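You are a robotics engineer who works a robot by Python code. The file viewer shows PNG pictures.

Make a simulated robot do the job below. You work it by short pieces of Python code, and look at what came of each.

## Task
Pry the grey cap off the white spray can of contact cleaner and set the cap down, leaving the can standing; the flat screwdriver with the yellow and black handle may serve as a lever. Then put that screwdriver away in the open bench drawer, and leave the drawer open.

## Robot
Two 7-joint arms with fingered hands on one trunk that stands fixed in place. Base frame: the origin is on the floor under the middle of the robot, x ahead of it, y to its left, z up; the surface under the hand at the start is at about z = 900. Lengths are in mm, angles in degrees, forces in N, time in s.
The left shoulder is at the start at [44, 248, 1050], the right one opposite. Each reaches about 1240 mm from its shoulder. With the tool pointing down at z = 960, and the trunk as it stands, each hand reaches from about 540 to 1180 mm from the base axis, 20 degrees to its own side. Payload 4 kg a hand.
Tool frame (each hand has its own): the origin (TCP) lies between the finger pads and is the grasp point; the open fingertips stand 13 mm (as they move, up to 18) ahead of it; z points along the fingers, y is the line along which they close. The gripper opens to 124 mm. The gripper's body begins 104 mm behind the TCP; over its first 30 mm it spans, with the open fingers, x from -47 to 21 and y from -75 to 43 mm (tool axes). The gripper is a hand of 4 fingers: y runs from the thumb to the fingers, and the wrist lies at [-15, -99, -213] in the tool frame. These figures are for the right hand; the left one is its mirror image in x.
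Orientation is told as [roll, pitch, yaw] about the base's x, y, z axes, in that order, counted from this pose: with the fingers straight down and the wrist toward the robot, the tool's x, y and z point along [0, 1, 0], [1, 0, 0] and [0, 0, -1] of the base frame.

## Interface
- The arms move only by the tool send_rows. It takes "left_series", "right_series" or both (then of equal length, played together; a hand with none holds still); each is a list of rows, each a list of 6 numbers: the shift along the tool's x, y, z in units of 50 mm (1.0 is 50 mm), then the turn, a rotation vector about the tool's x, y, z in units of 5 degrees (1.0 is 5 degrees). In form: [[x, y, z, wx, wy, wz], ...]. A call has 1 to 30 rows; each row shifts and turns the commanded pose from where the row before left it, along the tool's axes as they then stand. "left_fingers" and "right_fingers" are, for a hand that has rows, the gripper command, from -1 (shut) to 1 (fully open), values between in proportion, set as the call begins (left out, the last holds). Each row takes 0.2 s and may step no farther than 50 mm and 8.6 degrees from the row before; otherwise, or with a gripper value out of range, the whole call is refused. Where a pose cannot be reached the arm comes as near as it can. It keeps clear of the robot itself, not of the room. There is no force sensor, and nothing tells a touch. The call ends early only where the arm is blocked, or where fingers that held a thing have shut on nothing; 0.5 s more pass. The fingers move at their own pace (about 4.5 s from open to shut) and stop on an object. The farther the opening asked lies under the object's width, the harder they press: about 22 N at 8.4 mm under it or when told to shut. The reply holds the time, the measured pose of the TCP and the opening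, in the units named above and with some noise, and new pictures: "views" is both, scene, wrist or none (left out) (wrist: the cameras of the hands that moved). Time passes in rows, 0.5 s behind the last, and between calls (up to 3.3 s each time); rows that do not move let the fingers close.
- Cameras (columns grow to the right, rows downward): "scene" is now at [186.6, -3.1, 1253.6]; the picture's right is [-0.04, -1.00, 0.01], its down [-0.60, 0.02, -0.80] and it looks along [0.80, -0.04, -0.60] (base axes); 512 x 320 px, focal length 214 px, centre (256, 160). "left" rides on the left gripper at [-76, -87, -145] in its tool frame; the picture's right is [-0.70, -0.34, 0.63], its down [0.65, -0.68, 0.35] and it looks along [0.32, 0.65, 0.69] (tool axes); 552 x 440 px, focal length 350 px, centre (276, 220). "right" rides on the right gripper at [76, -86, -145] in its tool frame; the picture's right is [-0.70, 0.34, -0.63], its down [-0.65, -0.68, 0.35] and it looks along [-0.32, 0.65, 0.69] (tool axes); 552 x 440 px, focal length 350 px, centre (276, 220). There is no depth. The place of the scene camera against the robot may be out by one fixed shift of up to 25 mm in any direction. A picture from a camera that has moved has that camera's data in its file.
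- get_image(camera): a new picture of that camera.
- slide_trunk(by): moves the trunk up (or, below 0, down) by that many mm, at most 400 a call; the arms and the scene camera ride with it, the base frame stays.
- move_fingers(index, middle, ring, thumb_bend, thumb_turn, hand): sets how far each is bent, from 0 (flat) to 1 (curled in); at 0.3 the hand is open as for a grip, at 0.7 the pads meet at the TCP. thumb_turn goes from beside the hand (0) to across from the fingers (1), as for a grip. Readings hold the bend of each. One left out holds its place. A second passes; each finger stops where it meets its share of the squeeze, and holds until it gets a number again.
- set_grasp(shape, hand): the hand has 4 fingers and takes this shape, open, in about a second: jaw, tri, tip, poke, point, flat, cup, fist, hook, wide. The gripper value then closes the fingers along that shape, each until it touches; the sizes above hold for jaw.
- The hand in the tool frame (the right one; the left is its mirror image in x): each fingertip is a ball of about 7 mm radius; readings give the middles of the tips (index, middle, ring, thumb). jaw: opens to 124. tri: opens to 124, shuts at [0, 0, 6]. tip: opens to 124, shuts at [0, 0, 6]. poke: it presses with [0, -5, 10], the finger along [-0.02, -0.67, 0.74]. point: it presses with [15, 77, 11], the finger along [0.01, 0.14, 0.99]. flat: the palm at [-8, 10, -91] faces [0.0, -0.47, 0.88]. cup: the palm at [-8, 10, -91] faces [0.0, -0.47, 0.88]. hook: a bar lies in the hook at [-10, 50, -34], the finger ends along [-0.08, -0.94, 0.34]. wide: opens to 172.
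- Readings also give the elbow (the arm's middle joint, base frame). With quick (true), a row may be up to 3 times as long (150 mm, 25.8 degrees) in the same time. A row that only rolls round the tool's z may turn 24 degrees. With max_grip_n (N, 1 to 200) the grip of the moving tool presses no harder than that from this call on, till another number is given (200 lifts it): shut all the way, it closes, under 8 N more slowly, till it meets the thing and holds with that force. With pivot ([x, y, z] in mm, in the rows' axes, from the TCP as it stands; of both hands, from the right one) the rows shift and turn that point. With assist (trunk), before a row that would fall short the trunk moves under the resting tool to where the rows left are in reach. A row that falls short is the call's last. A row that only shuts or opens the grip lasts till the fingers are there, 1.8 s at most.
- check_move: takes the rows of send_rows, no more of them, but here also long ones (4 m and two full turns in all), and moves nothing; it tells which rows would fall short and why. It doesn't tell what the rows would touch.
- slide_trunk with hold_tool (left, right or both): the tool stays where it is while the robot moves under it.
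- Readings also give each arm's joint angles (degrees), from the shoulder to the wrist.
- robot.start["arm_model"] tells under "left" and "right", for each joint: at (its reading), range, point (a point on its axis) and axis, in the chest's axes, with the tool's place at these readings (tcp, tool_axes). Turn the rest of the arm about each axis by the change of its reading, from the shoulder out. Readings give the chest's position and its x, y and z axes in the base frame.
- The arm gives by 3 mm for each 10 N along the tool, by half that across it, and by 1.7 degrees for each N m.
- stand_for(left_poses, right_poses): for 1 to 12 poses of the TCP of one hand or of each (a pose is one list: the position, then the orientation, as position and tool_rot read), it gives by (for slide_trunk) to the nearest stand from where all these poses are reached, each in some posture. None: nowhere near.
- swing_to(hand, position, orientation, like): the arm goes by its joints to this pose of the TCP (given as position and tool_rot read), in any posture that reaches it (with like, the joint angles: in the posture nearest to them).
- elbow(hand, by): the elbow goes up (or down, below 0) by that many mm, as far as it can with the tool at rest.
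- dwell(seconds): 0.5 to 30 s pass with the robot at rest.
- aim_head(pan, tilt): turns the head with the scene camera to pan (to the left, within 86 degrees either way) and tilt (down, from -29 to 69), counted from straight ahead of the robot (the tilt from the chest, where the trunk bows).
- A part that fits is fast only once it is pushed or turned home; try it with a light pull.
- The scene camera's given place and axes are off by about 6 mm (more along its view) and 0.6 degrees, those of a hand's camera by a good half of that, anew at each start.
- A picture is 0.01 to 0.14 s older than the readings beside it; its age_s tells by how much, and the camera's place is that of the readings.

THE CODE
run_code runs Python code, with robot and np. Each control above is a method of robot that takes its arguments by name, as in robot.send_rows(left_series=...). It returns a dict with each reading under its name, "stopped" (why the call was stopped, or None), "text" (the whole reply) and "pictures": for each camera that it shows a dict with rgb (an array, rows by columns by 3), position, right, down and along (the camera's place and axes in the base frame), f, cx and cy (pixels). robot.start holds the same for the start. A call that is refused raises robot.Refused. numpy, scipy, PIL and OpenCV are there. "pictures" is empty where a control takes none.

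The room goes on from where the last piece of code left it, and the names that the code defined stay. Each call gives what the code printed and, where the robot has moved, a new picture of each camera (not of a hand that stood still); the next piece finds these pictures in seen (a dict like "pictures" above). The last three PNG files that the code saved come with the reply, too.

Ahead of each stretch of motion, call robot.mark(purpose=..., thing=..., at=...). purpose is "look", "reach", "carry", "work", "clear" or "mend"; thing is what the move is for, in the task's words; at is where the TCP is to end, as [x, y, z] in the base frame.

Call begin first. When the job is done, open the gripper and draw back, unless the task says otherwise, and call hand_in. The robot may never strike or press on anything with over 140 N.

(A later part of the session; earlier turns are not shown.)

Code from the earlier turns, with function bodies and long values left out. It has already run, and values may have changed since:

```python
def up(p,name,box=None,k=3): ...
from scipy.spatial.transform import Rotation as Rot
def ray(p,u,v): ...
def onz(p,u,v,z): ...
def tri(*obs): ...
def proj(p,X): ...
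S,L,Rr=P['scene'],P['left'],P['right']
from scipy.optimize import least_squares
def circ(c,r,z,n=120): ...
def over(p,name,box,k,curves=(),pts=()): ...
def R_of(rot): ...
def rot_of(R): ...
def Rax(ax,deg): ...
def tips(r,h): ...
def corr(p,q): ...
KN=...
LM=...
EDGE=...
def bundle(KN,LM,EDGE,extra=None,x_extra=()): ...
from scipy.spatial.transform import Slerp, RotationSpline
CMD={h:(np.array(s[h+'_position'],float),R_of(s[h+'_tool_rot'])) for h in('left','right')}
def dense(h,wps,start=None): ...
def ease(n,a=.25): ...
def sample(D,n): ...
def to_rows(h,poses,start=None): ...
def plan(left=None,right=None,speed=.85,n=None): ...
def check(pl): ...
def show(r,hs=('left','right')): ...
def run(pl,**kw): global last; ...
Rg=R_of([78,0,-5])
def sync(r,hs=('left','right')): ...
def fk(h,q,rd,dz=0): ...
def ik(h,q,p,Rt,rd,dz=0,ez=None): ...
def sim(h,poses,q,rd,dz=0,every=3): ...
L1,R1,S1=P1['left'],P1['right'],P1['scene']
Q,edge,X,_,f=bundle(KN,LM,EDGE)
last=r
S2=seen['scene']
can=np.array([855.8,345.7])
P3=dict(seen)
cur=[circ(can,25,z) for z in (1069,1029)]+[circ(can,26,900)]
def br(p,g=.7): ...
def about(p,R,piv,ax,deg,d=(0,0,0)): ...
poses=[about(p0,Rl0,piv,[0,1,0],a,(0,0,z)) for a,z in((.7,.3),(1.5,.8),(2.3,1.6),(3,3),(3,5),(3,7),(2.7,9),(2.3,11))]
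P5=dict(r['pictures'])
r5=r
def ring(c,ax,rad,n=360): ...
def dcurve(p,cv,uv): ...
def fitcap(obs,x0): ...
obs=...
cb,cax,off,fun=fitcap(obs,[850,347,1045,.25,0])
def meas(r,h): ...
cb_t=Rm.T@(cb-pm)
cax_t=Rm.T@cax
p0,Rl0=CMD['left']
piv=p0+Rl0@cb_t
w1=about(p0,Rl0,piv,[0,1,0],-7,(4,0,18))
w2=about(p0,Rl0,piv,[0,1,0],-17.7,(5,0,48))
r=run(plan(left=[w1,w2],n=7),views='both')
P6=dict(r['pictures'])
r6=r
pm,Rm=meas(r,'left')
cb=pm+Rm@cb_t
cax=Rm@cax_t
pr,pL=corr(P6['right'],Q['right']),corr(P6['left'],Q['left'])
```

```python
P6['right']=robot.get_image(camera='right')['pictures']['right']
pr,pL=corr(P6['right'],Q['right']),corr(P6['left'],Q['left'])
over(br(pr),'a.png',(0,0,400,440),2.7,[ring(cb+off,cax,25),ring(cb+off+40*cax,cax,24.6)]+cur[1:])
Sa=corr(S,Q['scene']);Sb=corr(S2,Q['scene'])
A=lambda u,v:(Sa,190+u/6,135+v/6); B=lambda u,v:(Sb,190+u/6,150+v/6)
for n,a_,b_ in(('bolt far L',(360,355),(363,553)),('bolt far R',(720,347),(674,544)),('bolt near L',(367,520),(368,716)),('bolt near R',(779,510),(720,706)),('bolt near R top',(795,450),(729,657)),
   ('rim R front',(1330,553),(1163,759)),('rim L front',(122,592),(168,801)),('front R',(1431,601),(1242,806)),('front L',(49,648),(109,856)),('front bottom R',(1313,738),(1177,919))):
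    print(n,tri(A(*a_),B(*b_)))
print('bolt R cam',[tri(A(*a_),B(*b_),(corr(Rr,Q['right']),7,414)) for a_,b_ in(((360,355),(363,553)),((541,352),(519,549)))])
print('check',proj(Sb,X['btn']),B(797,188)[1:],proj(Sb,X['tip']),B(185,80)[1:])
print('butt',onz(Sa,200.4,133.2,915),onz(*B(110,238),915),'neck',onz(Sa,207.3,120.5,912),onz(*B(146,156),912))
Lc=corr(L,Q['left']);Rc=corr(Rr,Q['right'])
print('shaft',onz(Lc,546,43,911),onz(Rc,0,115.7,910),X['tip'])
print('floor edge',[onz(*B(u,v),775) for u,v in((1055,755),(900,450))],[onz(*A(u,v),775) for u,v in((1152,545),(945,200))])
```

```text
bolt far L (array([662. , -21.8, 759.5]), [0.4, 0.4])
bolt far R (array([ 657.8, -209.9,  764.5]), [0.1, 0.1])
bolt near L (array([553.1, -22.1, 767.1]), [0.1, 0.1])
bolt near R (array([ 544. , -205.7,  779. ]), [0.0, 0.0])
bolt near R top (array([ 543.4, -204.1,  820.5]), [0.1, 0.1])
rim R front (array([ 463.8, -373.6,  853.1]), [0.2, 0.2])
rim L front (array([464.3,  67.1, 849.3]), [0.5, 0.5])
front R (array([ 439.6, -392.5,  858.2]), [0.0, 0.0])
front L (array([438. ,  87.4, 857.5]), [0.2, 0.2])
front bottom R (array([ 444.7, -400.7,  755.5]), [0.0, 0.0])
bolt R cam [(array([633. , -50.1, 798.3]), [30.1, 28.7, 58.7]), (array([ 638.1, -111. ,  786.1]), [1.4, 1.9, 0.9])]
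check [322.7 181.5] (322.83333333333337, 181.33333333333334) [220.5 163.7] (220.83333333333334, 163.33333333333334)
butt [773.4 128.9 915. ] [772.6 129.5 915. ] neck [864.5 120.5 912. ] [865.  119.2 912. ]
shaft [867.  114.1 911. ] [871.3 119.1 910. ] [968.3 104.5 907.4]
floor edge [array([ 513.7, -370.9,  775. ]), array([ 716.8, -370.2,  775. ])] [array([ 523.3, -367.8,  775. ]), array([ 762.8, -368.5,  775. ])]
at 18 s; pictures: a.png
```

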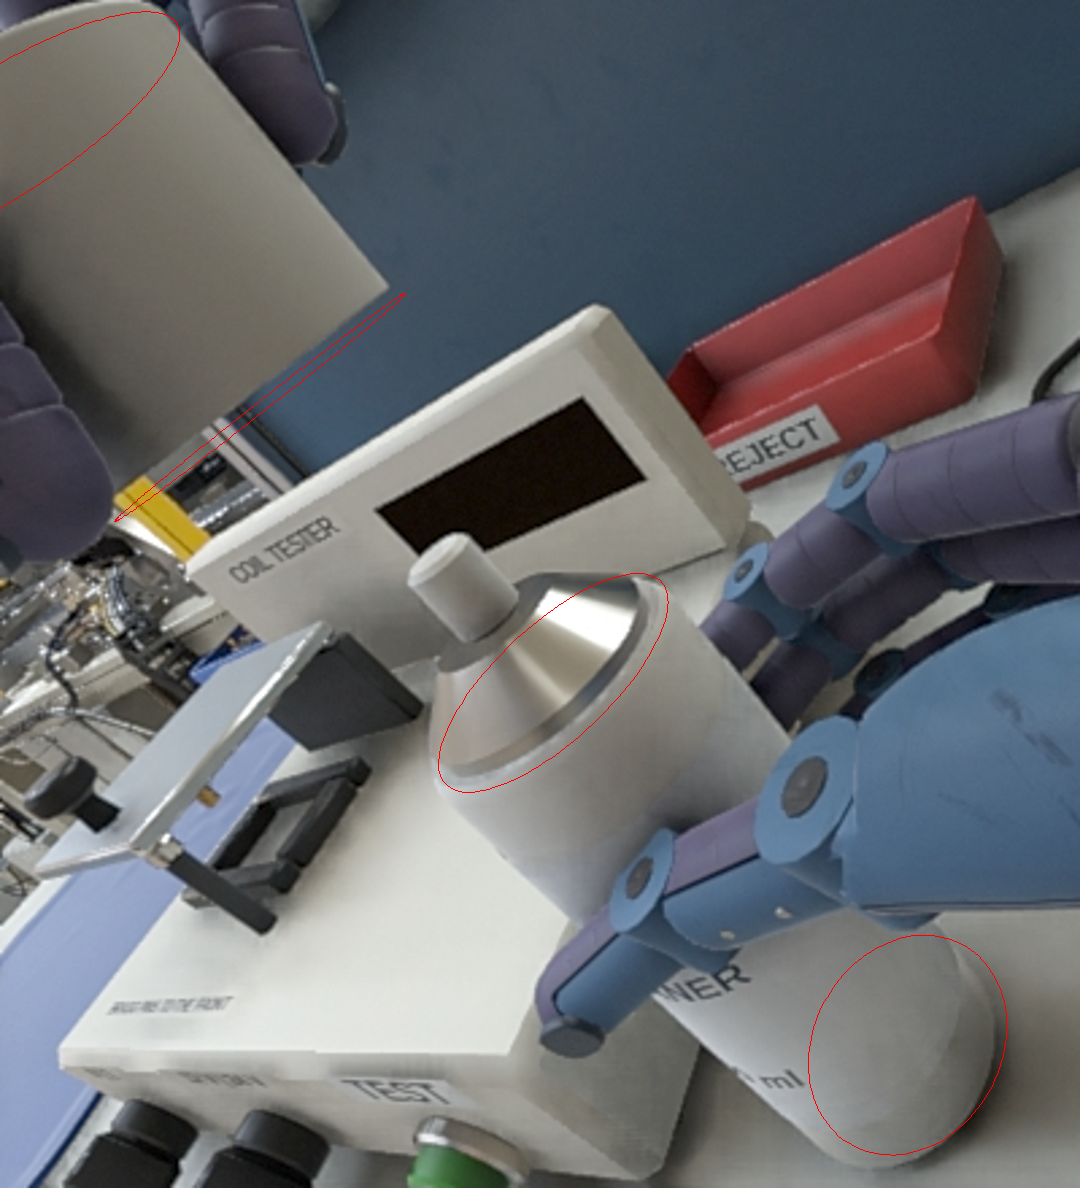

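```python
def spheres(h,p,R):
    m=1 if h=='right' else -1
    pts=[((0,55,5),12),((-25,55,0),12),((0,-55,5),12),((-10,65,-35),28),((-10,45,-80),35),((0,-45,-50),22),((-10,-10,-115),45),((-15,-55,-160),45),((-15,-99,-213),55),((76,-86,-145),30),((40,-75,-160),20)]
    return [(p+R@np.array([m*a[0],a[1],a[2]]),b) for a,b in pts]
def gap(pl):
    out=[]
    for (a,Ra),(b,Rb) in zip(pl['left'],pl['right']):
        SL=spheres('left',a,Ra)+[(a,35)]
        out.append(min(np.linalg.norm(x-y)-u-v for x,u in SL for y,v in spheres('right',b,Rb)))
    return np.array(out)
sd_az=np.degrees(np.arctan2(104.5-129.2,968.3-773));print(sd_az)
Rs=R_of([0,0,90+sd_az]); sdp=np.array([815,124.,985])
pr0,_=CMD['right']; pl0,Rl=CMD['left']
capxy=np.array([810,256.])
tl_=np.r_[capxy,900]-Rl@cb_t; print('tcp at set-down',tl_)
pR=plan(right=[(pr0-55*Rg[:,2],Rg),(sdp,Rs)],n=22)['right']
pLf=[CMD['left']]*6+plan(left=[([832,290,1100],Rl),(tl_+[2,3,90],Rl),(tl_+[0,0,15],Rl)],n=16)['left']
pl={'left':pLf,'right':pR}
print(gap(pl)); check(pl)
q=sim('right',pR,r6['right_joint angles'],r6)
sim('left',pLf,r6['left_joint angles'],r6,every=6)
D=dense('right',[([815,124,920],Rs)],start=pR[-1]); a1=sample(D,4); q=sim('right',a1,q,r6)
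D=dense('right',[([800,110,990],Rs),([580,-270,950],[0,0,90]),([560,-292,792],[0,0,90])],start=a1[-1]); q=sim('right',sample(D,24),q,r6)
```

```text
-7.208048420370574
tcp at set-down [811.8 248.9 920.5]
[72.  77.  77.8 86.8 91.5 95.6 98.  98.1 95.1 88.4 76.  62.9 50.9 40.8 33.1 28.5 26.7 24.9 17.5 12.6 10.   8.8]
{'left': 22, 'right': 22} every row is in reach
left fingertips at the last pose, as now bent (base frame): [[838.0, 240.0, 940.0], [844.0, 258.0, 941.0], [838.0, 274.0, 944.0], [777.0, 249.0, 920.0]]
right fingertips at the last pose, as now bent (base frame): [[810.0, 156.0, 982.0], [827.0, 154.0, 982.0], [844.0, 150.0, 987.0], [810.0, 90.0, 979.0]]
   3 [850.9 299.7 997.8] q [ 69.   12.1 -74.2  81.1  18.  -23.1 130.8] elb [ 497.5 -320.5  991.8] wr [ 733.7   97.4 1027.6] 0.0
   6 [843.4 248.  998.8] q [ 83.   18.8 -91.6  82.1  30.6 -10.4 122.9] elb [ 517.4 -378.6 1104.3] wr [ 759.4   33.9 1050. ] 0.0
   9 [835.3 201.1 998.3] q [ 101.4   18.1 -115.9   80.4   34.3    7.6  121.4] elb [ 521.1 -376.4 1250.1] wr [ 790.8  -13.4 1085.1] 0.0
   12 [828.  164.6 996.9] q [ 111.4   14.  -129.7   77.8   27.1   20.9  121. ] elb [ 511.5 -344.5 1331.7] wr [ 814.3  -33.5 1123.6] 0.0
   15 [821.8 139.4 993.9] q [ 117.1    9.6 -137.1   75.6   18.3   29.8  117.4] elb [ 501.4 -307.8 1378.6] wr [ 826.2  -27.9 1159.8] 0.0
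   18 [817.2 126.4 989.2] q [ 120.9    4.9 -141.7   74.4   10.    35.   112.2] elb [ 491.3 -267.3 1410.2] wr [ 824.9   -1.8 1186.7] 0.0
   21 [815.2 124.  985.6] q [ 122.8    1.9 -143.8   74.3    5.5   36.5  108.9] elb [ 484.6 -241.1 1424.7] wr [ 818.6   20.3 1197.1] 0.0
   22 [815. 124. 985.] q [ 123.     1.4 -144.    74.3    4.9   36.7  108.5] elb [ 483.6 -237.2 1426.6] wr [ 817.4   23.8 1198.3] 0.0
   6 [ 855.5  341.6 1112.5] q [ 75.1  51.1 -53.8 100.   47.6 -73.9  41.3] elb [ 360.2  636.  1102.4] wr [ 703.4  356.6 1291.7] 0.0
   12 [ 825.5  276.1 1084.9] q [ 73.4  48.8 -55.6 106.3  42.9 -77.4  48.6] elb [ 371.8  621.5 1086.4] wr [ 673.3  291.  1264.1] 0.0
   18 [812.5 250.  978.4] q [ 65.9  48.6 -58.8 109.   34.7 -73.1  54.4] elb [ 357.   619.4 1039.2] wr [ 660.4  265.  1157.6] 0.0
   22 [811.8 248.9 935.5] q [ 63.   48.7 -60.  108.6  31.6 -70.5  56. ] elb [ 348.8  619.4 1021.7] wr [ 659.7  263.9 1114.7] 0.0
   3 [815.  124.  931.9] q [ 119.2    1.3 -144.2   74.1    4.4   33.8  106.6] elb [ 498.5 -236.  1395.1] wr [ 817.4   23.8 1145.1] 0.0
   4 [815. 124. 920.] q [ 118.3    1.3 -144.2   73.9    4.3   33.2  106.2] elb [ 501.6 -235.7 1387.6] wr [ 817.4   23.8 1133.2] 0.0
   3 [809.5 119.6 958.5] q [ 121.6    2.  -144.1   75.6    4.6   34.5  107.4] elb [ 489.3 -241.8 1415.3] wr [ 811.9   19.5 1171.7] 0.0
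   6 [771.7  69.5 989. ] q [ 127.     7.7 -144.5   85.2    3.9   33.4  105.6] elb [ 464.  -293.8 1457.2] wr [ 776.2  -30.6 1202.2] 0.0
   9 [717.9 -24.  984.5] q [ 131.3   17.3 -147.    97.4    1.3   31.   100.9] elb [ 431.  -381.  1479.1] wr [ 725.1 -124.  1197.7] 0.0
   12 [ 666.3 -118.6  977.6] q [ 133.7   29.6 -148.   106.7  -10.6   31.1  103.4] elb [ 388.  -485.5 1469.2] wr [ 675.9 -218.3 1190.9] 0.1
   15 [ 614.8 -212.8  966.6] q [ 135.1   44.3 -148.   113.5  -27.    35.4  109. ] elb [ 325.3 -594.7 1426.8] wr [ 626.9 -312.3 1179.8] 0.1
   18 [ 570.1 -281.5  915.1] q [ 132.2   56.2 -148.   117.3  -39.8   38.7  110.2] elb [ 275.1 -667.  1359.9] wr [ 585.1 -380.6 1128.3] 0.1
   21 [ 561.6 -290.9  831.1] q [ 123.5   56.6 -148.   116.1  -42.7   33.3  106.7] elb [ 295.6 -669.1 1318.1] wr [ 576.5 -390.  1044.3] 0.0
   24 [ 560. -292.  792.] q [ 119.    55.9 -147.5  114.7  -43.    30.7  104.5] elb [ 309.3 -665.5 1298.2] wr [ 575.  -391.1 1005.2] 0.0
at 18 s; pictures: scene
```

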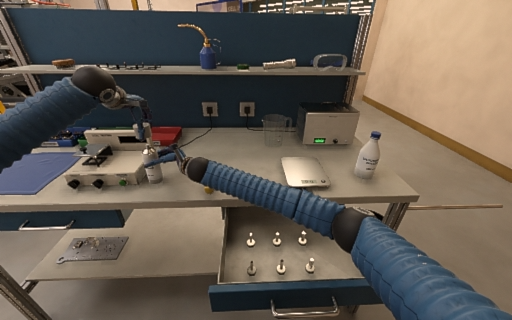

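```python
sdp=np.array([813,108.,990])
Rl2=Rax([0,1,0],6)@Rl
capxy=np.array([800,264.])
tl_=np.r_[capxy,900+25*np.sin(np.radians(6))-1.0]-Rl2@cb_t; print(tl_, 'thumb',tl_+Rl2@np.array([.5,-39.2,6.8]))
pR=plan(right=[(pr0-55*Rg[:,2],Rg),([828,170,1010],Slerp([0,1],Rot.from_matrix([Rg,Rs]))(.55).as_matrix()),(sdp,Rs)],n=21)['right']
pLf=[CMD['left']]*5+plan(left=[([826,296,1102],Rl),(tl_+[2,2,90],Rl2),(tl_+[0,0,6],Rl2)],n=15)['left']+[(tl_+[0,0,z],Rl2) for z in(3,1,0)]
pR+= [pR[-1]]*(len(pLf)-len(pR))
pl={'left':pLf,'right':pR}; print(gap(pl))
print([max(np.linalg.norm(np.array(to_rows(h,v))[:,3:],axis=1))*5 for h,v in pl.items()])
assert gap(pl).min()>20
robot.mark(purpose='clear',thing='white spray can',at=[float(v) for v in pr0])
r=run({'right':[CMD['right']]},right_fingers=0.3,views='wrist')
over(br(corr(r['pictures']['right'],Q['right'])),'a.png',(100,150,400,440),3,cur[1:])
assert r['right_gripper_width']>74
robot.mark(purpose='carry',thing='grey cap to the bench (the right hand goes on to the screwdriver)',at=[float(v) for v in tl_])
r=run(pl)
```

```text
[804.  256.9 921.8] thumb [766.4 257.4 908.7]
[72.2 77.8 78.8 88.5 90.8 91.7 90.  85.1 76.8 64.8 51.8 41.  34.1 31.9 32.2 31.1 29.5 30.3 31.8 33.  33.8 34.1 34.3]
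[np.float64(1.2385483024057002), np.float64(7.331817730860811)]
t 20.1 stopped None
left [855.8, 340.0, 1113.1] [-0.4, -15.3, 0.2] w 52.6 err [ 0.3 -1.6  0.6] [-0.4  0.1  0.1]
   bend [0.58, 0.55, 0.58, 0.49, 1.0] tips [[-8.7, 25.5, 4.8], [9.7, 30.9, 6.0], [24.7, 26.1, 0.2], [0.2, -39.0, 7.2]] q [75.4, 51.3, -53.5, 100.9, 47.7, -74.6, 41.8] elbow [358.0, 631.3, 1104.6]
right [854.6, 343.2, 991.1] [77.8, -0.1, -5.0] w 80.2 err [-0.  -1.7  3.7] [-0.2 -0.1 -0. ]
   bend [0.44, 0.44, 0.44, 0.45, 0.99] tips [[8.1, 46.8, 4.9], [-8.9, 46.4, 3.7], [-26.2, 47.8, 0.1], [0.3, -48.2, 3.9]] q [68.8, 7.6, -73.7, 77.6, 16.2, -23.8, 131.0] elbow [499.0, -284.9, 986.2]
t 25.5 stopped None
left [803.5, 256.6, 925.6] [0.1, -9.5, 0.2] w 52.5 err [-0.5 -0.3  3.8] [ 0.1 -0.1  0.2]
   bend [0.58, 0.54, 0.58, 0.49, 1.0] tips [[-8.7, 25.5, 4.8], [9.0, 30.1, 5.9], [24.7, 26.1, 0.2], [0.2, -39.0, 7.2]] q [64.1, 48.8, -59.9, 107.8, 37.3, -73.7, 53.6] elbow [350.4, 618.4, 1027.5]
right [813.2, 107.6, 991.1] [0.1, 0.1, 82.5] w 79.8 err [ 0.2 -0.4  1.1] [-0.1  0.1 -0.3]
   bend [0.44, 0.44, 0.44, 0.45, 0.99] tips [[8.1, 46.8, 4.9], [-8.9, 46.4, 3.7], [-26.2, 47.8, 0.1], [0.3, -48.2, 3.9]] q [115.3, 12.5, -124.9, 76.8, -30.5, 39.6, 131.1] elbow [502.9, -332.9, 1368.9]
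at 26 s; pictures: scene, right, left, a.png
```

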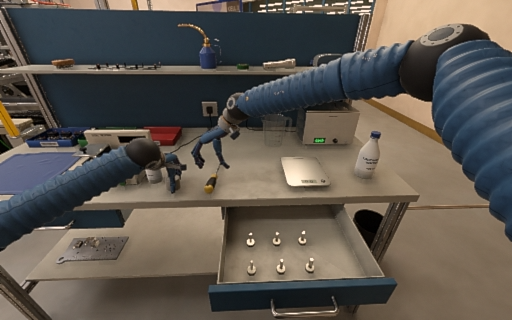

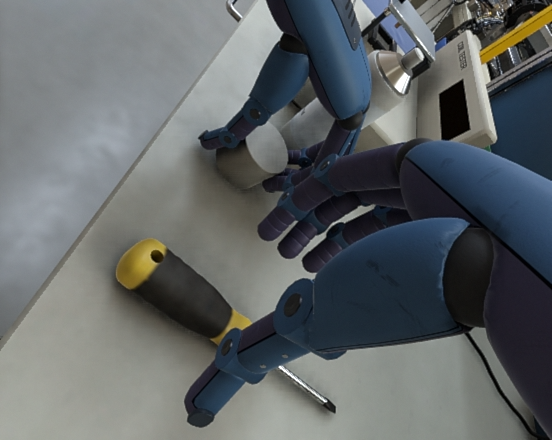

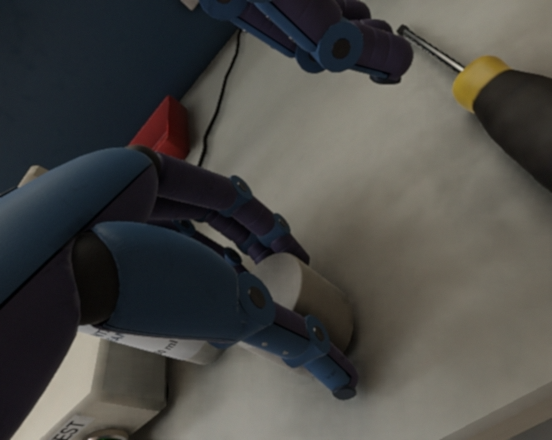

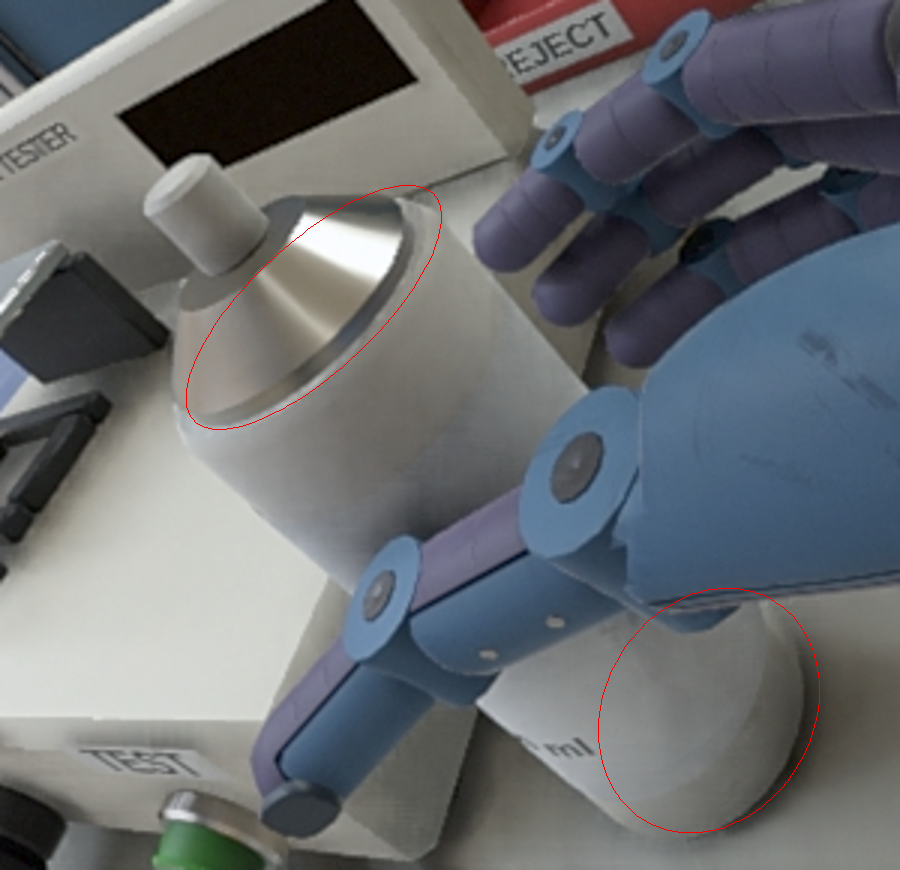

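```python
P7=dict(seen); r7=r
pr,pL=corr(P7['right'],Q['right']),corr(P7['left'],Q['left'])
pm,Rm=meas(r,'left'); cb=pm+Rm@cb_t; cax=Rm@cax_t;print(cb,np.degrees(cax))
cv_=[ring(cb,cax,25),ring(cb+40*cax,cax,24.6)]
over(br(pr),'a.png',(180,90,330,220),7,cv_)
over(br(pL),'b.png',(220,0,552,440),3,cv_)
up(br(pr),'c.png',(90,210,360,440),4)
print('tip',tri((pr,335,409.5),(pL,400,28)),tri((pr,335,409.5),(pL,400,28),(Lc,491.4,13.1),(Rc,71,88.9)))
for z in (897,900,903):
    print(z,'edge',[onz(p,u,v,z)[:2] for p,u,v in((pr,0,350),(pr,257,2),(pL,440,439),(pL,552,372),(Lc,552,190),(Rc,0,278.5))])
```

```text
[799.6 263.7 905.4] [ 6.1 -0.7 57. ]
tip (array([979.3, 101.9, 900. ]), [0.5, 0.5]) (array([971.5, 103.2, 905. ]), [3.6, 1.2, 1.4, 2.7])
897 edge [array([732.9,  54.8]), array([735.8, 530.2]), array([732.9, 232.7]), array([735. , 185.2]), array([726.6, 233.2]), array([731.3,  -7.7])]
900 edge [array([732.8,  54.5]), array([735.7, 524. ]), array([732.2, 231.7]), array([734.3, 185.1]), array([725.5, 233.9]), array([730.7,  -8. ])]
903 edge [array([732.8,  54.2]), array([735.6, 517.8]), array([731.5, 230.7]), array([733.6, 185. ]), array([724.3, 234.7]), array([730.1,  -8.3])]
at 26 s; pictures: a.png, b.png, c.png
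```

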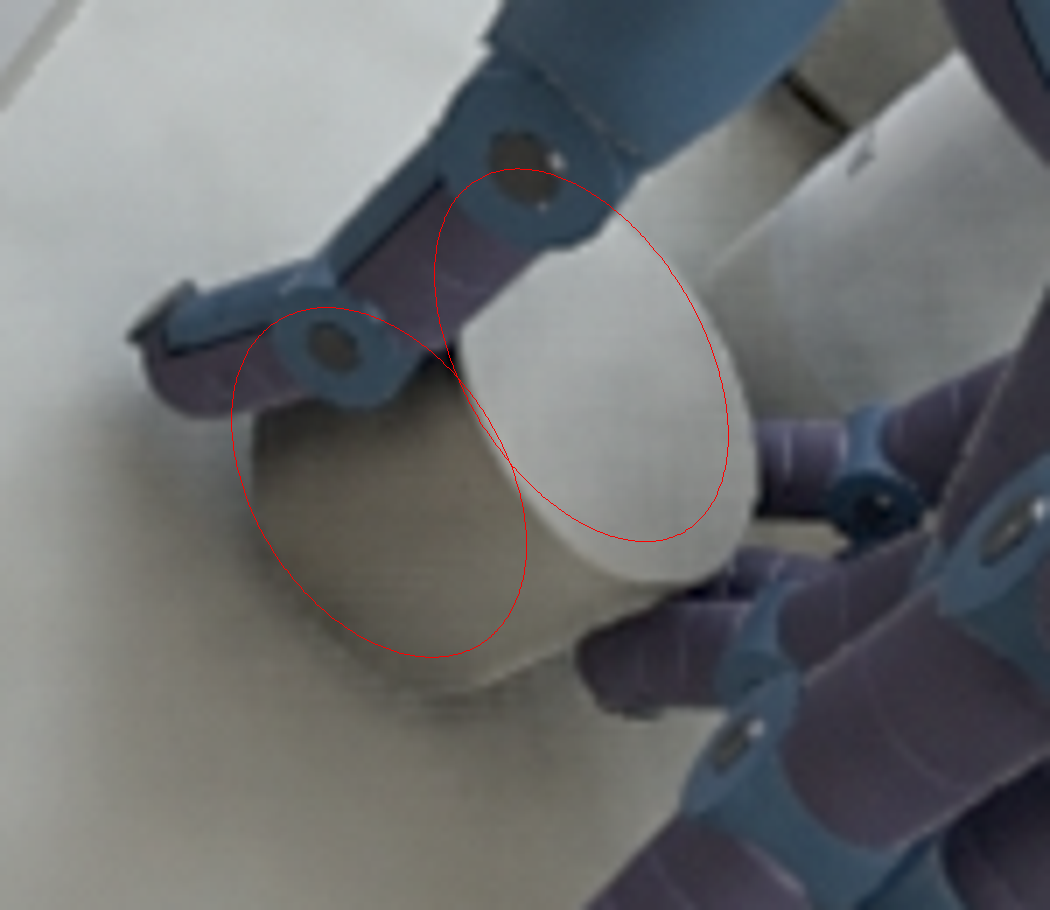

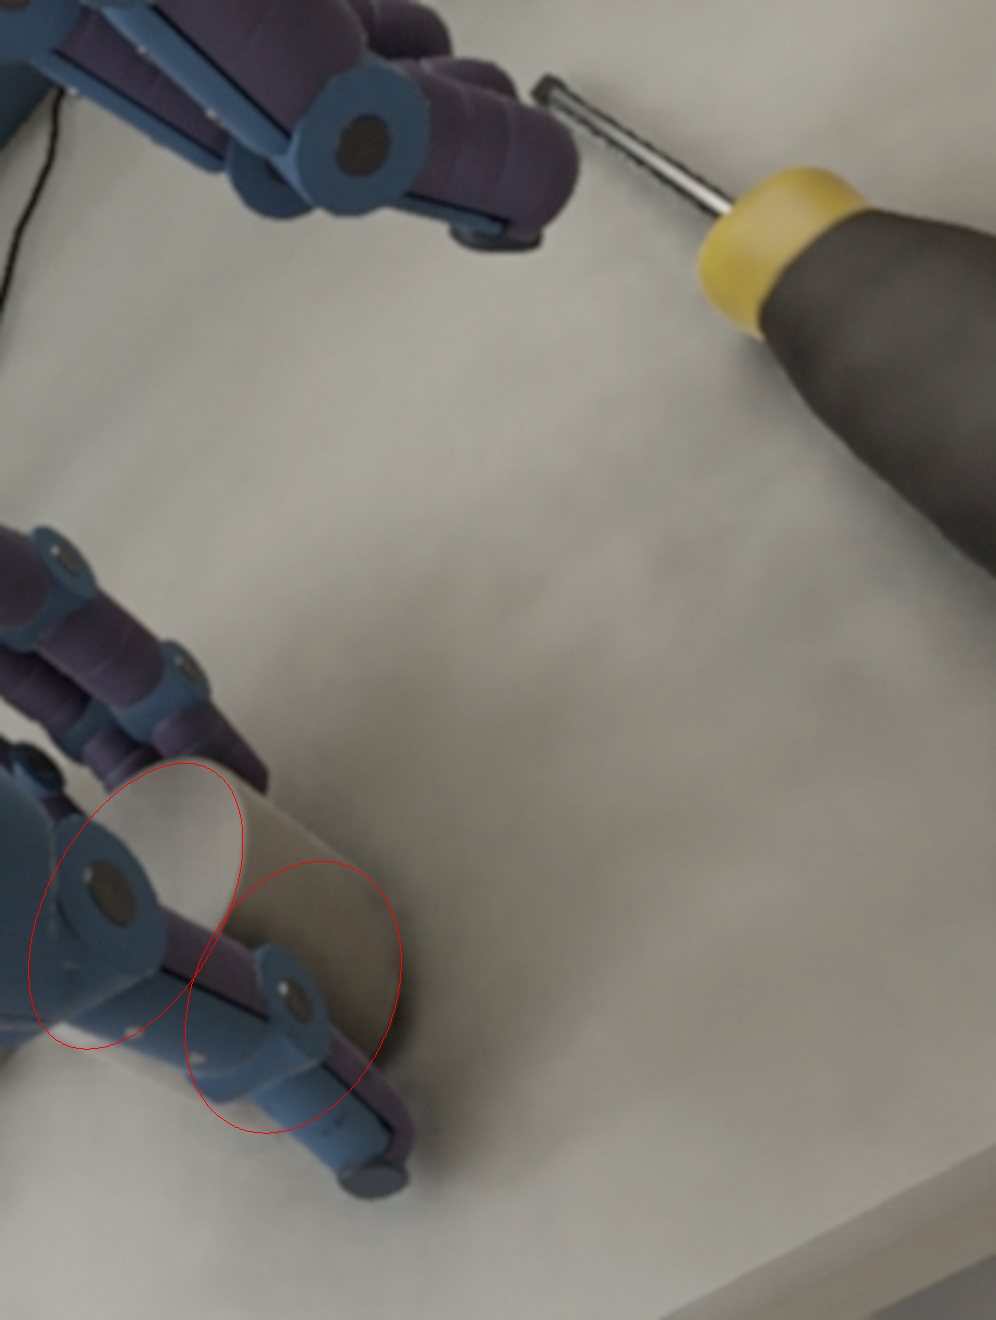

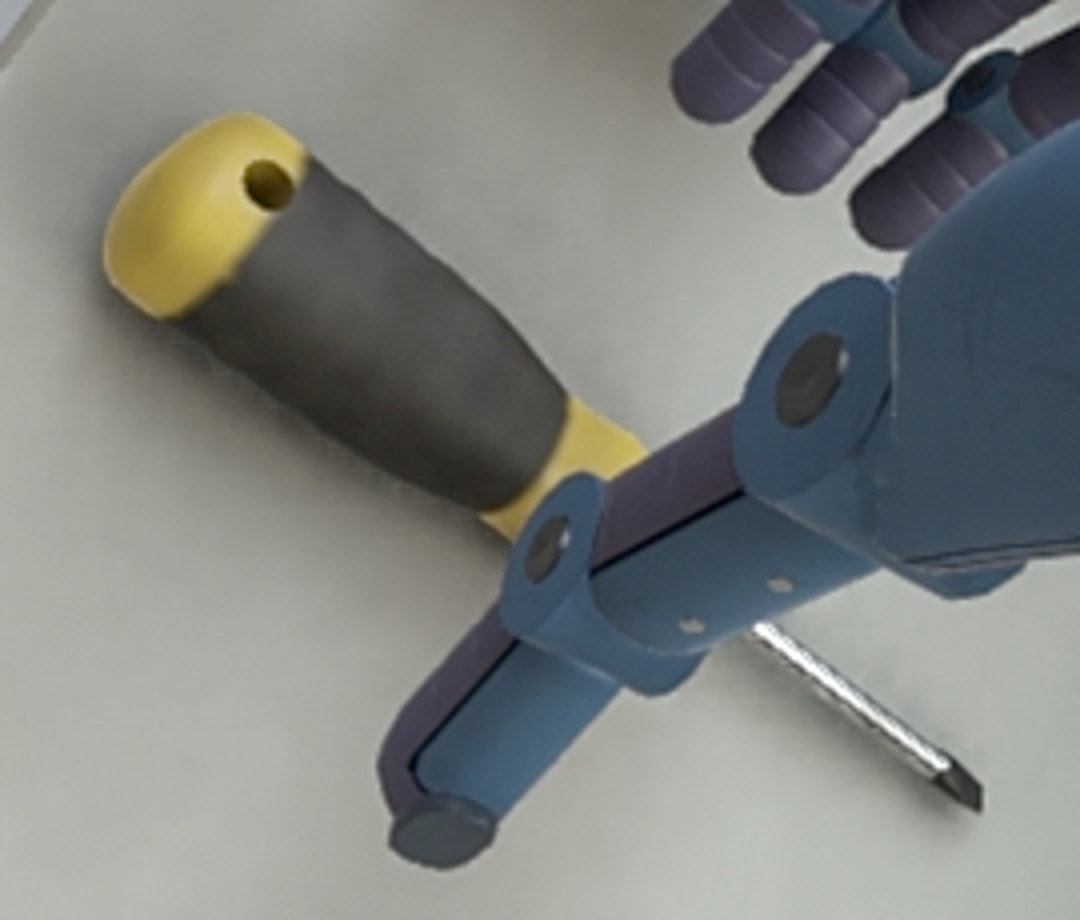

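```python
print('neck',tri((pr,221.7,323.8),(pL,492.3,91.3)))
for n,(u,v,w) in dict(butt=(150.6,269.4,53),mid=(198.7,305.3,52),neck=(221.7,323.8,37),end=(130,253,1),tip=(335,409.5,1)).items():
    for z in (910,916):
        x=onz(pr,u,v,z); print(n,x,'w',round(w/pr['f']*((x-pr['position'])@pr['along']),1))
T7l,T7r=tips(r7,'left'),tips(r7,'right')
print(proj(pr,T7l),proj(pL,T7r))
KN2=KN+[('right',P7['right'],T7l[0],(180+630/7,90+665/7),2),('right',P7['right'],T7l[3],(180+205/7,90+358/7),2.5),('left',P7['left'],T7r[0],(220+515/3,170/3),4)]
LM2={k:list(v) for k,v in LM.items()}
LM2['tip']+=[('right',P7['right'],(335,409.5)),('left',P7['left'],(400,28)),('scene',S2,B(185,80)[1:])]
LM2['neck']=[('right',P7['right'],(221.7,323.8)),('left',P7['left'],(492.3,91.3)),('scene',S,(90+815/7,55+476/7)),('scene',S2,B(141,170)[1:])]
LM2['butt']=[('right',P7['right'],(150.6,269.4)),('scene',S,(90+776/7,55+540/7)),('scene',S2,B(114,230)[1:])]
LM2['btn']+=[('scene',S2,B(797,188)[1:])]
LM2['bolt']=[('scene',S,A(546,290)[1:]),('scene',S2,B(524,501)[1:]),('right',Rr,(9,417))]
EDGE2=EDGE+[('right',P7['right'],(0,350)),('right',P7['right'],(257,2)),('left',P7['left'],(440,439)),('left',P7['left'],(552,382))]
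Q2,e2,X2,_,f=bundle(KN2,LM2,EDGE2);print(Q2,e2,{k:X2[k] for k in('tip','neck','butt','cap','bolt')},np.abs(f.fun).max())
pr2=corr(P7['right'],Q2['right']); print([onz(pr2,u,v,915) for u,v in((150.6,269.4),(198.7,305.3),(221.7,323.8))])
```

```text
neck (array([843.2, 118.1, 911.5]), [1.5, 1.5])
butt [778.7 127.3 910. ] w 35.6
butt [777.4 124.8 916. ] w 34.7
mid [820.5 121.5 910. ] w 36.9
mid [818.1 119.2 916. ] w 35.9
neck [842.6 117.7 910. ] w 26.9
neck [839.6 115.4 916. ] w 26.2
end [761.7 130.2 910. ] w 0.7
end [760.9 127.6 916. ] w 0.6
tip [969.5  99.4 910. ] w 0.8
tip [963.2  97.6 916. ] w 0.8
[[267.4 180.3]
 [275.8 170.3]
 [279.3 153.8]
 [207.  136.9]] [[ 392.2   60.3]
 [ 374.9   40.2]
 [ 353.2   22. ]
 [ 717.7 -250.3]]
{'scene': array([ 6.4, -2.7,  6.2, -0.8,  0.5, -0.3]), 'left': array([ 0.5, -1.6,  0.7,  0.1, -0.4, -0.2]), 'right': array([1.3, 0.7, 4.1, 0.1, 0. , 0.1])} [734.4  -5.1 894.7] {'tip': array([975. , 104. , 902.7]), 'neck': array([843.4, 119.8, 912.7]), 'butt': array([778.7, 127.6, 914.4]), 'cap': array([ 858.6,  346.8, 1066.7]), 'bolt': array([ 640.5, -111.3,  822.9])} 2.6212114521433136
[array([778.5, 127.1, 915. ]), array([819. , 121.6, 915. ]), array([840.4, 117.9, 915. ])]
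at 26 s; pictures: none, as the robot has not moved
```

```python
for QQ in (Q,Q2):
    ob=[(corr(L,QQ['left']),np.array([(560,680),(610,707),(660,697),(705,660),(724,610)])/5+[270,60]),
    (corr(R1,QQ['right']),np.array([(620,805),(670,833),(740,812),(800,755),(832,680)])/5+[0,210]),
    (corr(L1,QQ['left']),np.array([(700,755),(770,773),(850,750),(900,680),(900,590)])/6+[290,190]),
    (corr(P3['left'],QQ['left']),np.array([(620,832),(690,815),(730,760),(735,700),(700,630)])/4+[270,170])]
    f=least_squares(lambda x:np.concatenate([dcurve(p,circ(x[:2],x[3],x[2],360),uv) for p,uv in ob]),[855,346,900,26]);print(f.x,np.abs(f.fun).max())
    print([onz(corr(P7['right'],QQ['right']),u,v,913) for u,v in((150.6,269.4),(198.7,305.3),(221.7,323.8))])
print(r7['chest position'],r6['chest position'])
```

```text
[855.6 345.  902.2  26.1] 0.8423592658784129
[array([778., 126., 913.]), array([819.3, 120.4, 913. ]), array([841.1, 116.6, 913. ])]
[858.6 346.2 900.6  26.4] 1.280561912849036
[array([779., 128., 913.]), array([819.8, 122.4, 913. ]), array([841.4, 118.7, 913. ])]
[-14.3, 2.0, 1187.3] [-13.6, 3.8, 1187.9]
at 26 s; pictures: none, as the robot has not moved
```

```python
pl0,Rl=CMD['left']
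robot.mark(purpose='carry',thing='grey cap',at=[float(v) for v in pl0-[0,0,3]])
r=run({'left':[(pl0-[0,0,2],Rl),(pl0-[0,0,3],Rl)]})
restL=np.array([700,320,1080.])
robot.mark(purpose='clear',thing='grey cap',at=[float(v) for v in restL])
r=run({'left':[CMD['left']]},left_fingers=0.3,views='wrist')
up(br(r['pictures']['left']),'a.png',(200,180,460,440),3)
assert r['left_gripper_width']>72
Rs=R_of([0,0,82]); gs=np.array([811,122,919.])
pLf=plan(left=[(pl0+[-3,0,50],Rl),([765,272,1040],R_of([0,-5,0])),(restL,[0,0,0])],n=11)['left']
pR=[CMD['right']]*2+plan(right=[(gs+[0,-1,35],Rs),(gs,Rs)],n=9)['right']
pl={'left':pLf,'right':pR};print(gap(pl))
assert gap(pl).min()>10
robot.mark(purpose='reach',thing='flat screwdriver (the left hand draws back from the cap)',at=[float(v) for v in gs])
r=run(pl,right_fingers=0.0)
```

```text
t 26.2 stopped None
left [803.3, 256.6, 925.1] [0.2, -9.8, 0.2] w 52.5 err [-0.7 -0.3  6.3] [ 0.2 -0.4  0.2]
   bend [0.58, 0.54, 0.58, 0.49, 1.0] tips [[-8.7, 25.5, 4.8], [9.0, 30.1, 5.9], [24.7, 26.1, 0.2], [0.2, -39.0, 7.2]] q [63.9, 48.9, -59.9, 107.8, 37.1, -73.5, 53.7] elbow [351.3, 618.1, 1026.0]
right [812.9, 107.6, 991.4] [0.1, 0.1, 82.6] w 79.8 err [-0.1 -0.4  1.4] [-0.1  0.1 -0.2]
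   bend [0.44, 0.44, 0.44, 0.45, 0.99] tips [[8.1, 46.8, 4.9], [-8.9, 46.4, 3.7], [-26.2, 47.8, 0.1], [0.3, -48.2, 3.9]] q [115.3, 12.5, -124.9, 76.7, -30.5, 39.6, 131.1] elbow [502.9, -332.9, 1368.9]
t 27.9 stopped None
left [805.0, 255.7, 920.1] [0.1, -9.6, 0.2] w 84.7 err [ 1.  -1.2  1.3] [ 0.1 -0.2  0.2]
   bend [0.44, 0.44, 0.44, 0.42, 0.99] tips [[-8.2, 48.7, 5.3], [8.8, 47.1, 5.8], [25.8, 48.9, -0.6], [-0.1, -53.8, 4.6]] q [63.8, 48.8, -59.9, 107.6, 37.2, -73.5, 53.7] elbow [348.9, 614.3, 1027.8]
right [813.3, 107.7, 991.3] [0.1, 0.1, 82.6] w 79.8 err [ 0.3 -0.3  1.3] [-0.1  0.1 -0.2]
   bend [0.44, 0.44, 0.44, 0.45, 0.99] tips [[8.1, 46.8, 4.9], [-8.9, 46.4, 3.7], [-26.2, 47.8, 0.1], [0.3, -48.2, 3.9]] q [115.4, 12.5, -124.9, 76.9, -30.5, 39.6, 131.2] elbow [503.6, -330.0, 1365.8]
[ 33.5  32.8  35.9  29.2  31.7  49.   68.1  91.7 115.1 131.7 140. ]
t 30.6 stopped None
left [700.9, 319.1, 1081.8] [0.0, 0.0, 0.2] w 80.4 err [ 0.9 -0.9  1.8] [-0.   0.   0.2]
   bend [0.44, 0.44, 0.44, 0.45, 0.99] tips [[-8.2, 48.7, 5.3], [8.8, 47.1, 5.8], [25.8, 48.9, -0.6], [0.0, -47.7, 4.8]] q [73.7, 57.5, -52.6, 116.0, 60.2, -90.3, 49.0] elbow [314.1, 670.4, 1109.0]
right [810.8, 119.9, 919.7] [-0.2, 0.2, 82.1] w 61.6 err [-0.2 -2.1  0.7] [-0.2 -0.2  0.1]
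   bend [0.5, 0.5, 0.5, 0.5, 1.0] tips [[8.0, 36.7, 5.1], [-9.0, 37.9, 5.0], [-26.4, 38.4, 0.0], [0.2, -38.7, 5.3]] q [109.8, 11.7, -124.2, 76.6, -36.0, 35.4, 133.1] elbow [518.0, -322.4, 1318.9]
at 31 s; pictures: scene, right, left, a.png
```

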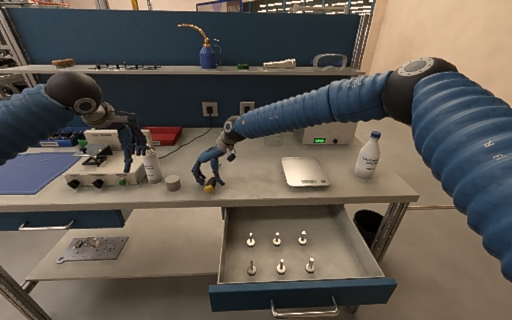

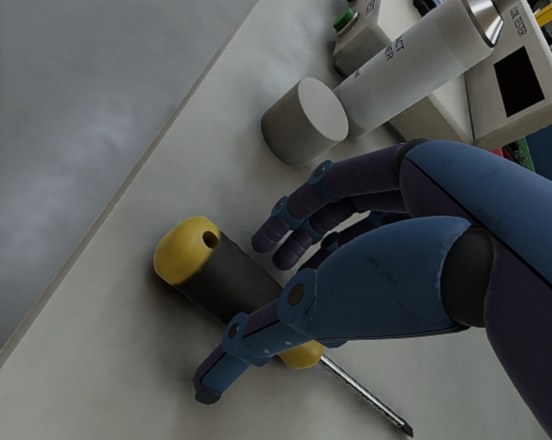

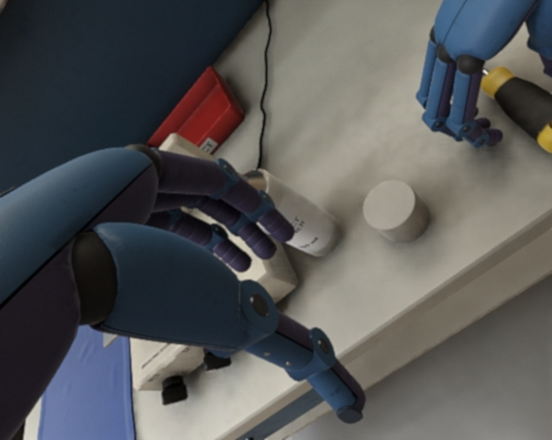

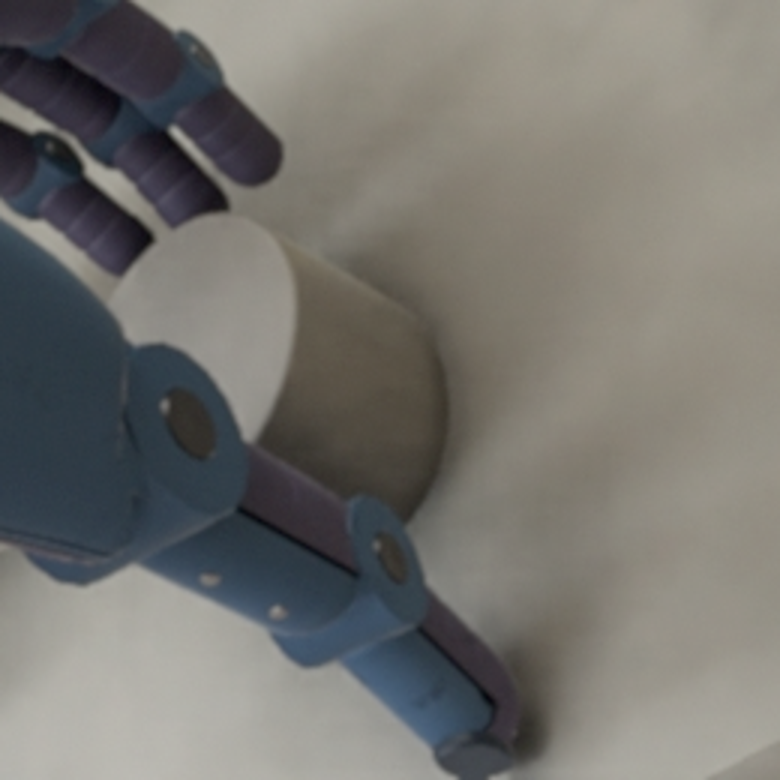

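```python
P8=dict(seen); r8=r
pr8=corr(P8['right'],Q['right'])
pm,Rm=meas(r,'right')
for a_,b_ in(((150.6,269.4),(196.5,256)),((335,409.5),(412.5,433.5))):
    x,e=tri((pr,*a_),(pr8,*b_));print(x,e,Rm.T@(x-pm))
robot.mark(purpose='reach',thing='flat screwdriver',at=[float(v) for v in gs])
r=run({'right':[CMD['right']]},right_fingers=-1,views='wrist')
up(br(r['pictures']['right']),'a.png',(130,150,440,440),3)
pL9=robot.get_image(camera='left')['pictures']['left']; up(br(pL9),'b.png',(400,20,552,180),5)
```

```text
[777.8 128.  910.5] [1.1, 1.1] [33.8  3.5  9.1]
[971.7  99.8 907.9] [0.2, 0.2] [-162.1    2.3   12.4]
t 32.4 stopped None
left [701.4, 319.2, 1081.8] [0.0, 0.0, 0.2] w 80.4 err [ 1.4 -0.8  1.8] [-0.   0.   0.2]
   bend [0.44, 0.44, 0.44, 0.45, 0.99] tips [[-8.2, 48.7, 5.3], [8.8, 47.1, 5.8], [25.8, 48.9, -0.6], [0.0, -47.7, 4.8]] q [73.7, 57.5, -52.6, 116.0, 60.2, -90.3, 49.0] elbow [314.1, 670.4, 1109.0]
right [810.7, 120.0, 920.2] [-0.3, 0.2, 82.2] w 31.1 err [-0.3 -2.   1.2] [-0.2 -0.3  0.2]
   bend [0.59, 0.59, 0.62, 0.6, 1.0] tips [[7.4, 22.7, 5.6], [-9.0, 23.6, 4.9], [-26.1, 19.5, -0.6], [-0.1, -20.6, 7.4]] q [109.8, 11.7, -124.2, 76.6, -36.0, 35.4, 133.1] elbow [518.0, -322.4, 1318.9]
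at 32 s; pictures: scene, right, a.png, b.png
```

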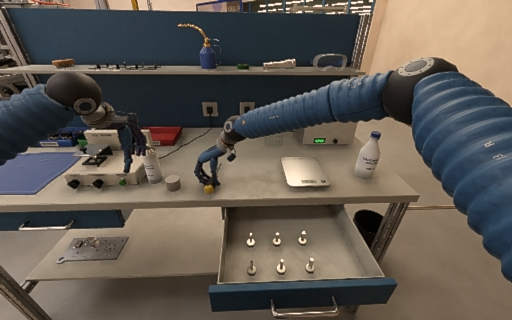

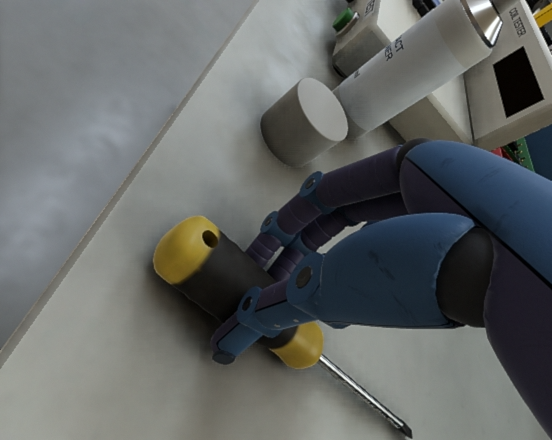

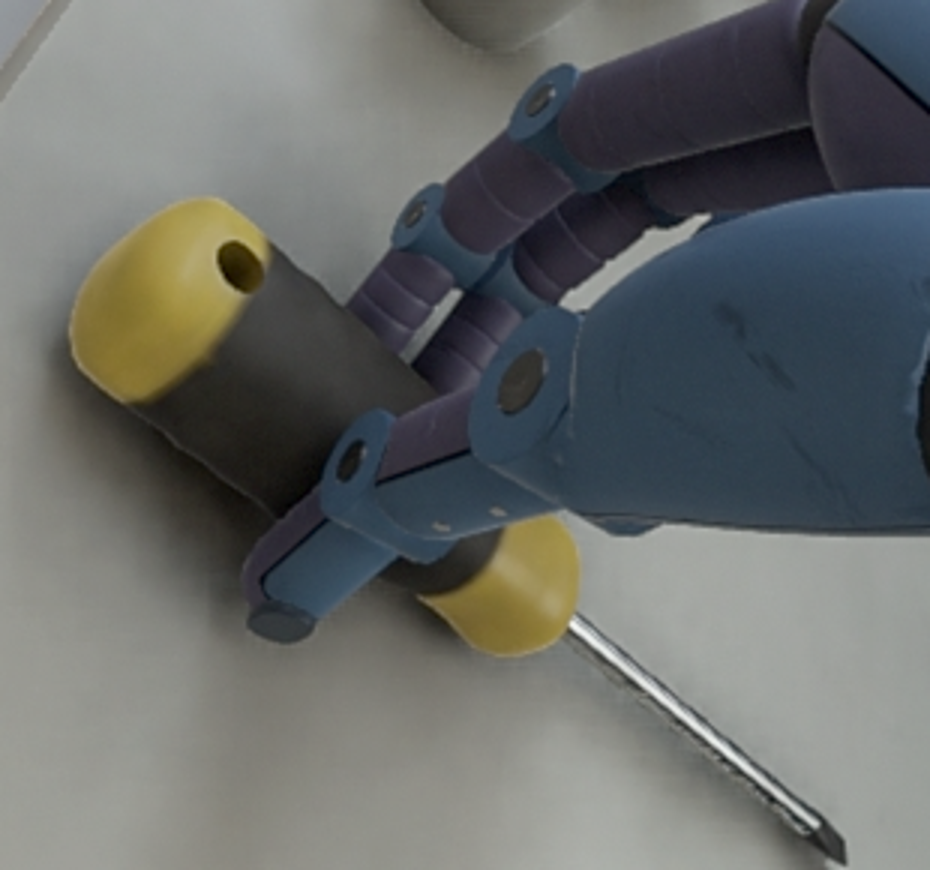

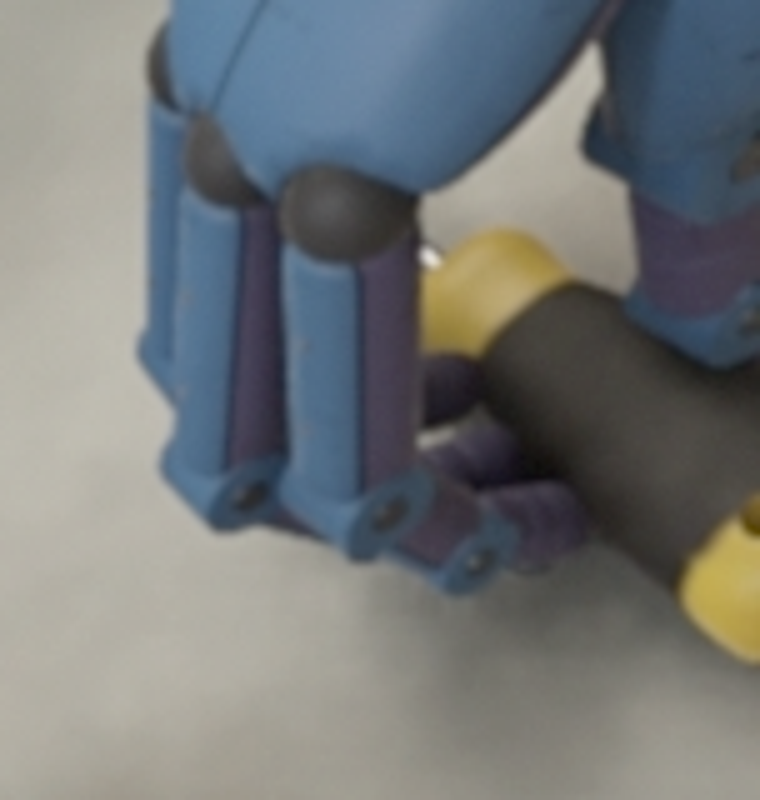

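```python
Rd=R_of([0,0,90]); hov=np.array([543,-290,900.])
pl=plan(right=[(gs+[-4,-3,45],Rs),([740,20,1000],R_of([0,0,84])),([552,-270,965],Rd),(hov,Rd)],speed=.7)
check(pl); sim('right',pl['right'],last['right_joint angles'],last,every=5)
robot.mark(purpose='carry',thing='flat screwdriver into the open bench drawer',at=[548.,-292.,795.])
r=run(pl)
```

```text
{'right': 22} every row is in reach
right fingertips at the last pose, as now bent (base frame): [[535.0, -268.0, 896.0], [552.0, -267.0, 896.0], [569.0, -271.0, 901.0], [543.0, -312.0, 892.0]]
   5 [784.6  87.7 987.1] q [ 115.    16.1 -123.6   82.2  -35.2   38.1  134. ] elb [ 497.2 -360.7 1362.9] wr [ 787.1  -12.5 1200.3] 0.0
   10 [690.9 -53.3 998.4] q [ 122.4   33.  -128.1  102.4  -38.8   36.5  131.7] elb [ 423.1 -504.5 1393.1] wr [ 697.8 -153.3 1211.6] 0.0
   15 [ 596.8 -195.   985.6] q [ 128.9   51.1 -134.7  116.4  -44.    40.3  126.1] elb [ 314.4 -633.8 1372.9] wr [ 608.3 -294.6 1198.8] 0.0
   20 [ 544.5 -286.1  920.4] q [ 128.9   63.  -140.9  120.6  -49.8   43.   118.5] elb [ 243.4 -698.5 1317.2] wr [ 559.4 -385.2 1133.6] 0.0
   22 [ 543. -290.  900.] q [ 127.2   63.1 -141.5  120.4  -50.5   41.6  117.4] elb [ 246.4 -699.1 1309.6] wr [ 557.9 -389.1 1113.2] 0.1
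t 37.8 stopped None
left [700.7, 317.2, 1082.8] [0.1, 0.1, 0.2] w 80.4 err [ 0.7 -2.8  2.8] [0.1 0.1 0.2]
   bend [0.44, 0.44, 0.44, 0.45, 0.99] tips [[-8.2, 48.7, 5.3], [8.8, 47.1, 5.8], [25.8, 48.9, -0.6], [0.0, -47.7, 4.8]] q [73.7, 57.6, -52.5, 115.7, 60.3, -90.2, 48.7] elbow [312.8, 671.1, 1110.1]
right [543.0, -291.1, 900.6] [0.1, 0.1, 89.9] w 30.7 err [ 0.  -1.1  0.6] [-0.1  0.1 -0.1]
   bend [0.59, 0.59, 0.62, 0.6, 1.0] tips [[8.5, 24.2, 5.1], [-9.0, 23.6, 4.9], [-24.9, 19.1, 0.0], [-1.2, -21.0, 8.3]] q [115.6, 68.4, -125.5, 121.1, -59.2, 48.1, 124.6] elbow [230.5, -718.7, 1252.7]
at 38 s; pictures: scene, right
```

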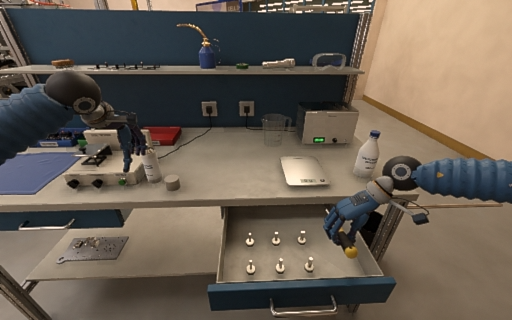

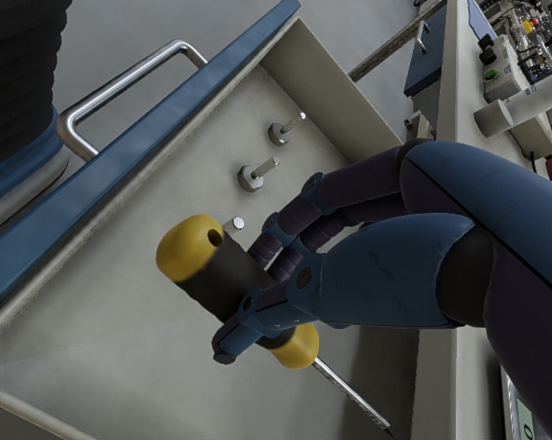

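```python
P9=dict(seen); r9=r
up(br(P9['right']),'a.png',(190,0,380,250),4.5)
up(br(P9['right']),'b.png',(0,180,470,440),3)
up(P9['scene'],'c.png',(190,170,430,320),6)
for QQ in (Q,Q2):
    p9=corr(P9['right'],QQ['right']);Sa=corr(S,QQ['scene']);Sb=corr(S2,QQ['scene'])
    print('near L top',tri((p9,302.5,116),A(369,460),B(371,670)))
    print('near M top',tri((p9,276,161),A(582,455),B(549,663)))
    print('near R top',tri((p9,238,223),A(795,450),B(729,657)))
    print('rim L front',tri((p9,298,17),A(122,592),B(168,801)))
    o,d=ray(p9,260,63);print('floor corner',o+d*(65-o[1])/d[1]); o,d=ray(p9,350,163);print(o+d*(65-o[1])/d[1])
    print('front wall top',onz(p9,0,335,852),'right wall',onz(p9,0,392,852),onz(p9,95,439,852),'bench edge',onz(p9,452,400,901))
```

```text
near L top (array([539.9, -22.5, 826.3]), [1.9, 1.0, 1.1])
near M top (array([ 540.7, -111.5,  825.3]), [1.4, 0.9, 0.6])
near R top (array([ 539.9, -202.1,  825.7]), [0.7, 0.6, 0.4])
rim L front (array([461.5,  66.4, 856.7]), [3.2, 2.1, 1.2])
floor corner [467.3  65.  780.4]
[660.5  65.  779.1]
front wall top [ 465.9 -353.1  852. ] right wall [ 481.1 -370.1  852. ] [ 525.8 -369.5  852. ] bench edge [ 732.8 -254.1  901. ]
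near L top (array([539.4, -22.2, 825.9]), [3.0, 1.1, 1.9])
near M top (array([ 539.9, -111.3,  825. ]), [2.6, 1.1, 1.5])
near R top (array([ 538.8, -201.7,  825.9]), [2.1, 0.9, 1.3])
rim L front (array([461.4,  67.1, 855.7]), [4.2, 2.2, 2.1])
floor corner [468.2  65.  781. ]
[659.8  65.  780. ]
front wall top [ 467.1 -350.4  852. ] right wall [ 482.1 -367.1  852. ] [ 526.2 -366.6  852. ] bench edge [ 730.  -252.8  901. ]
at 38 s; pictures: a.png, b.png, c.png
```

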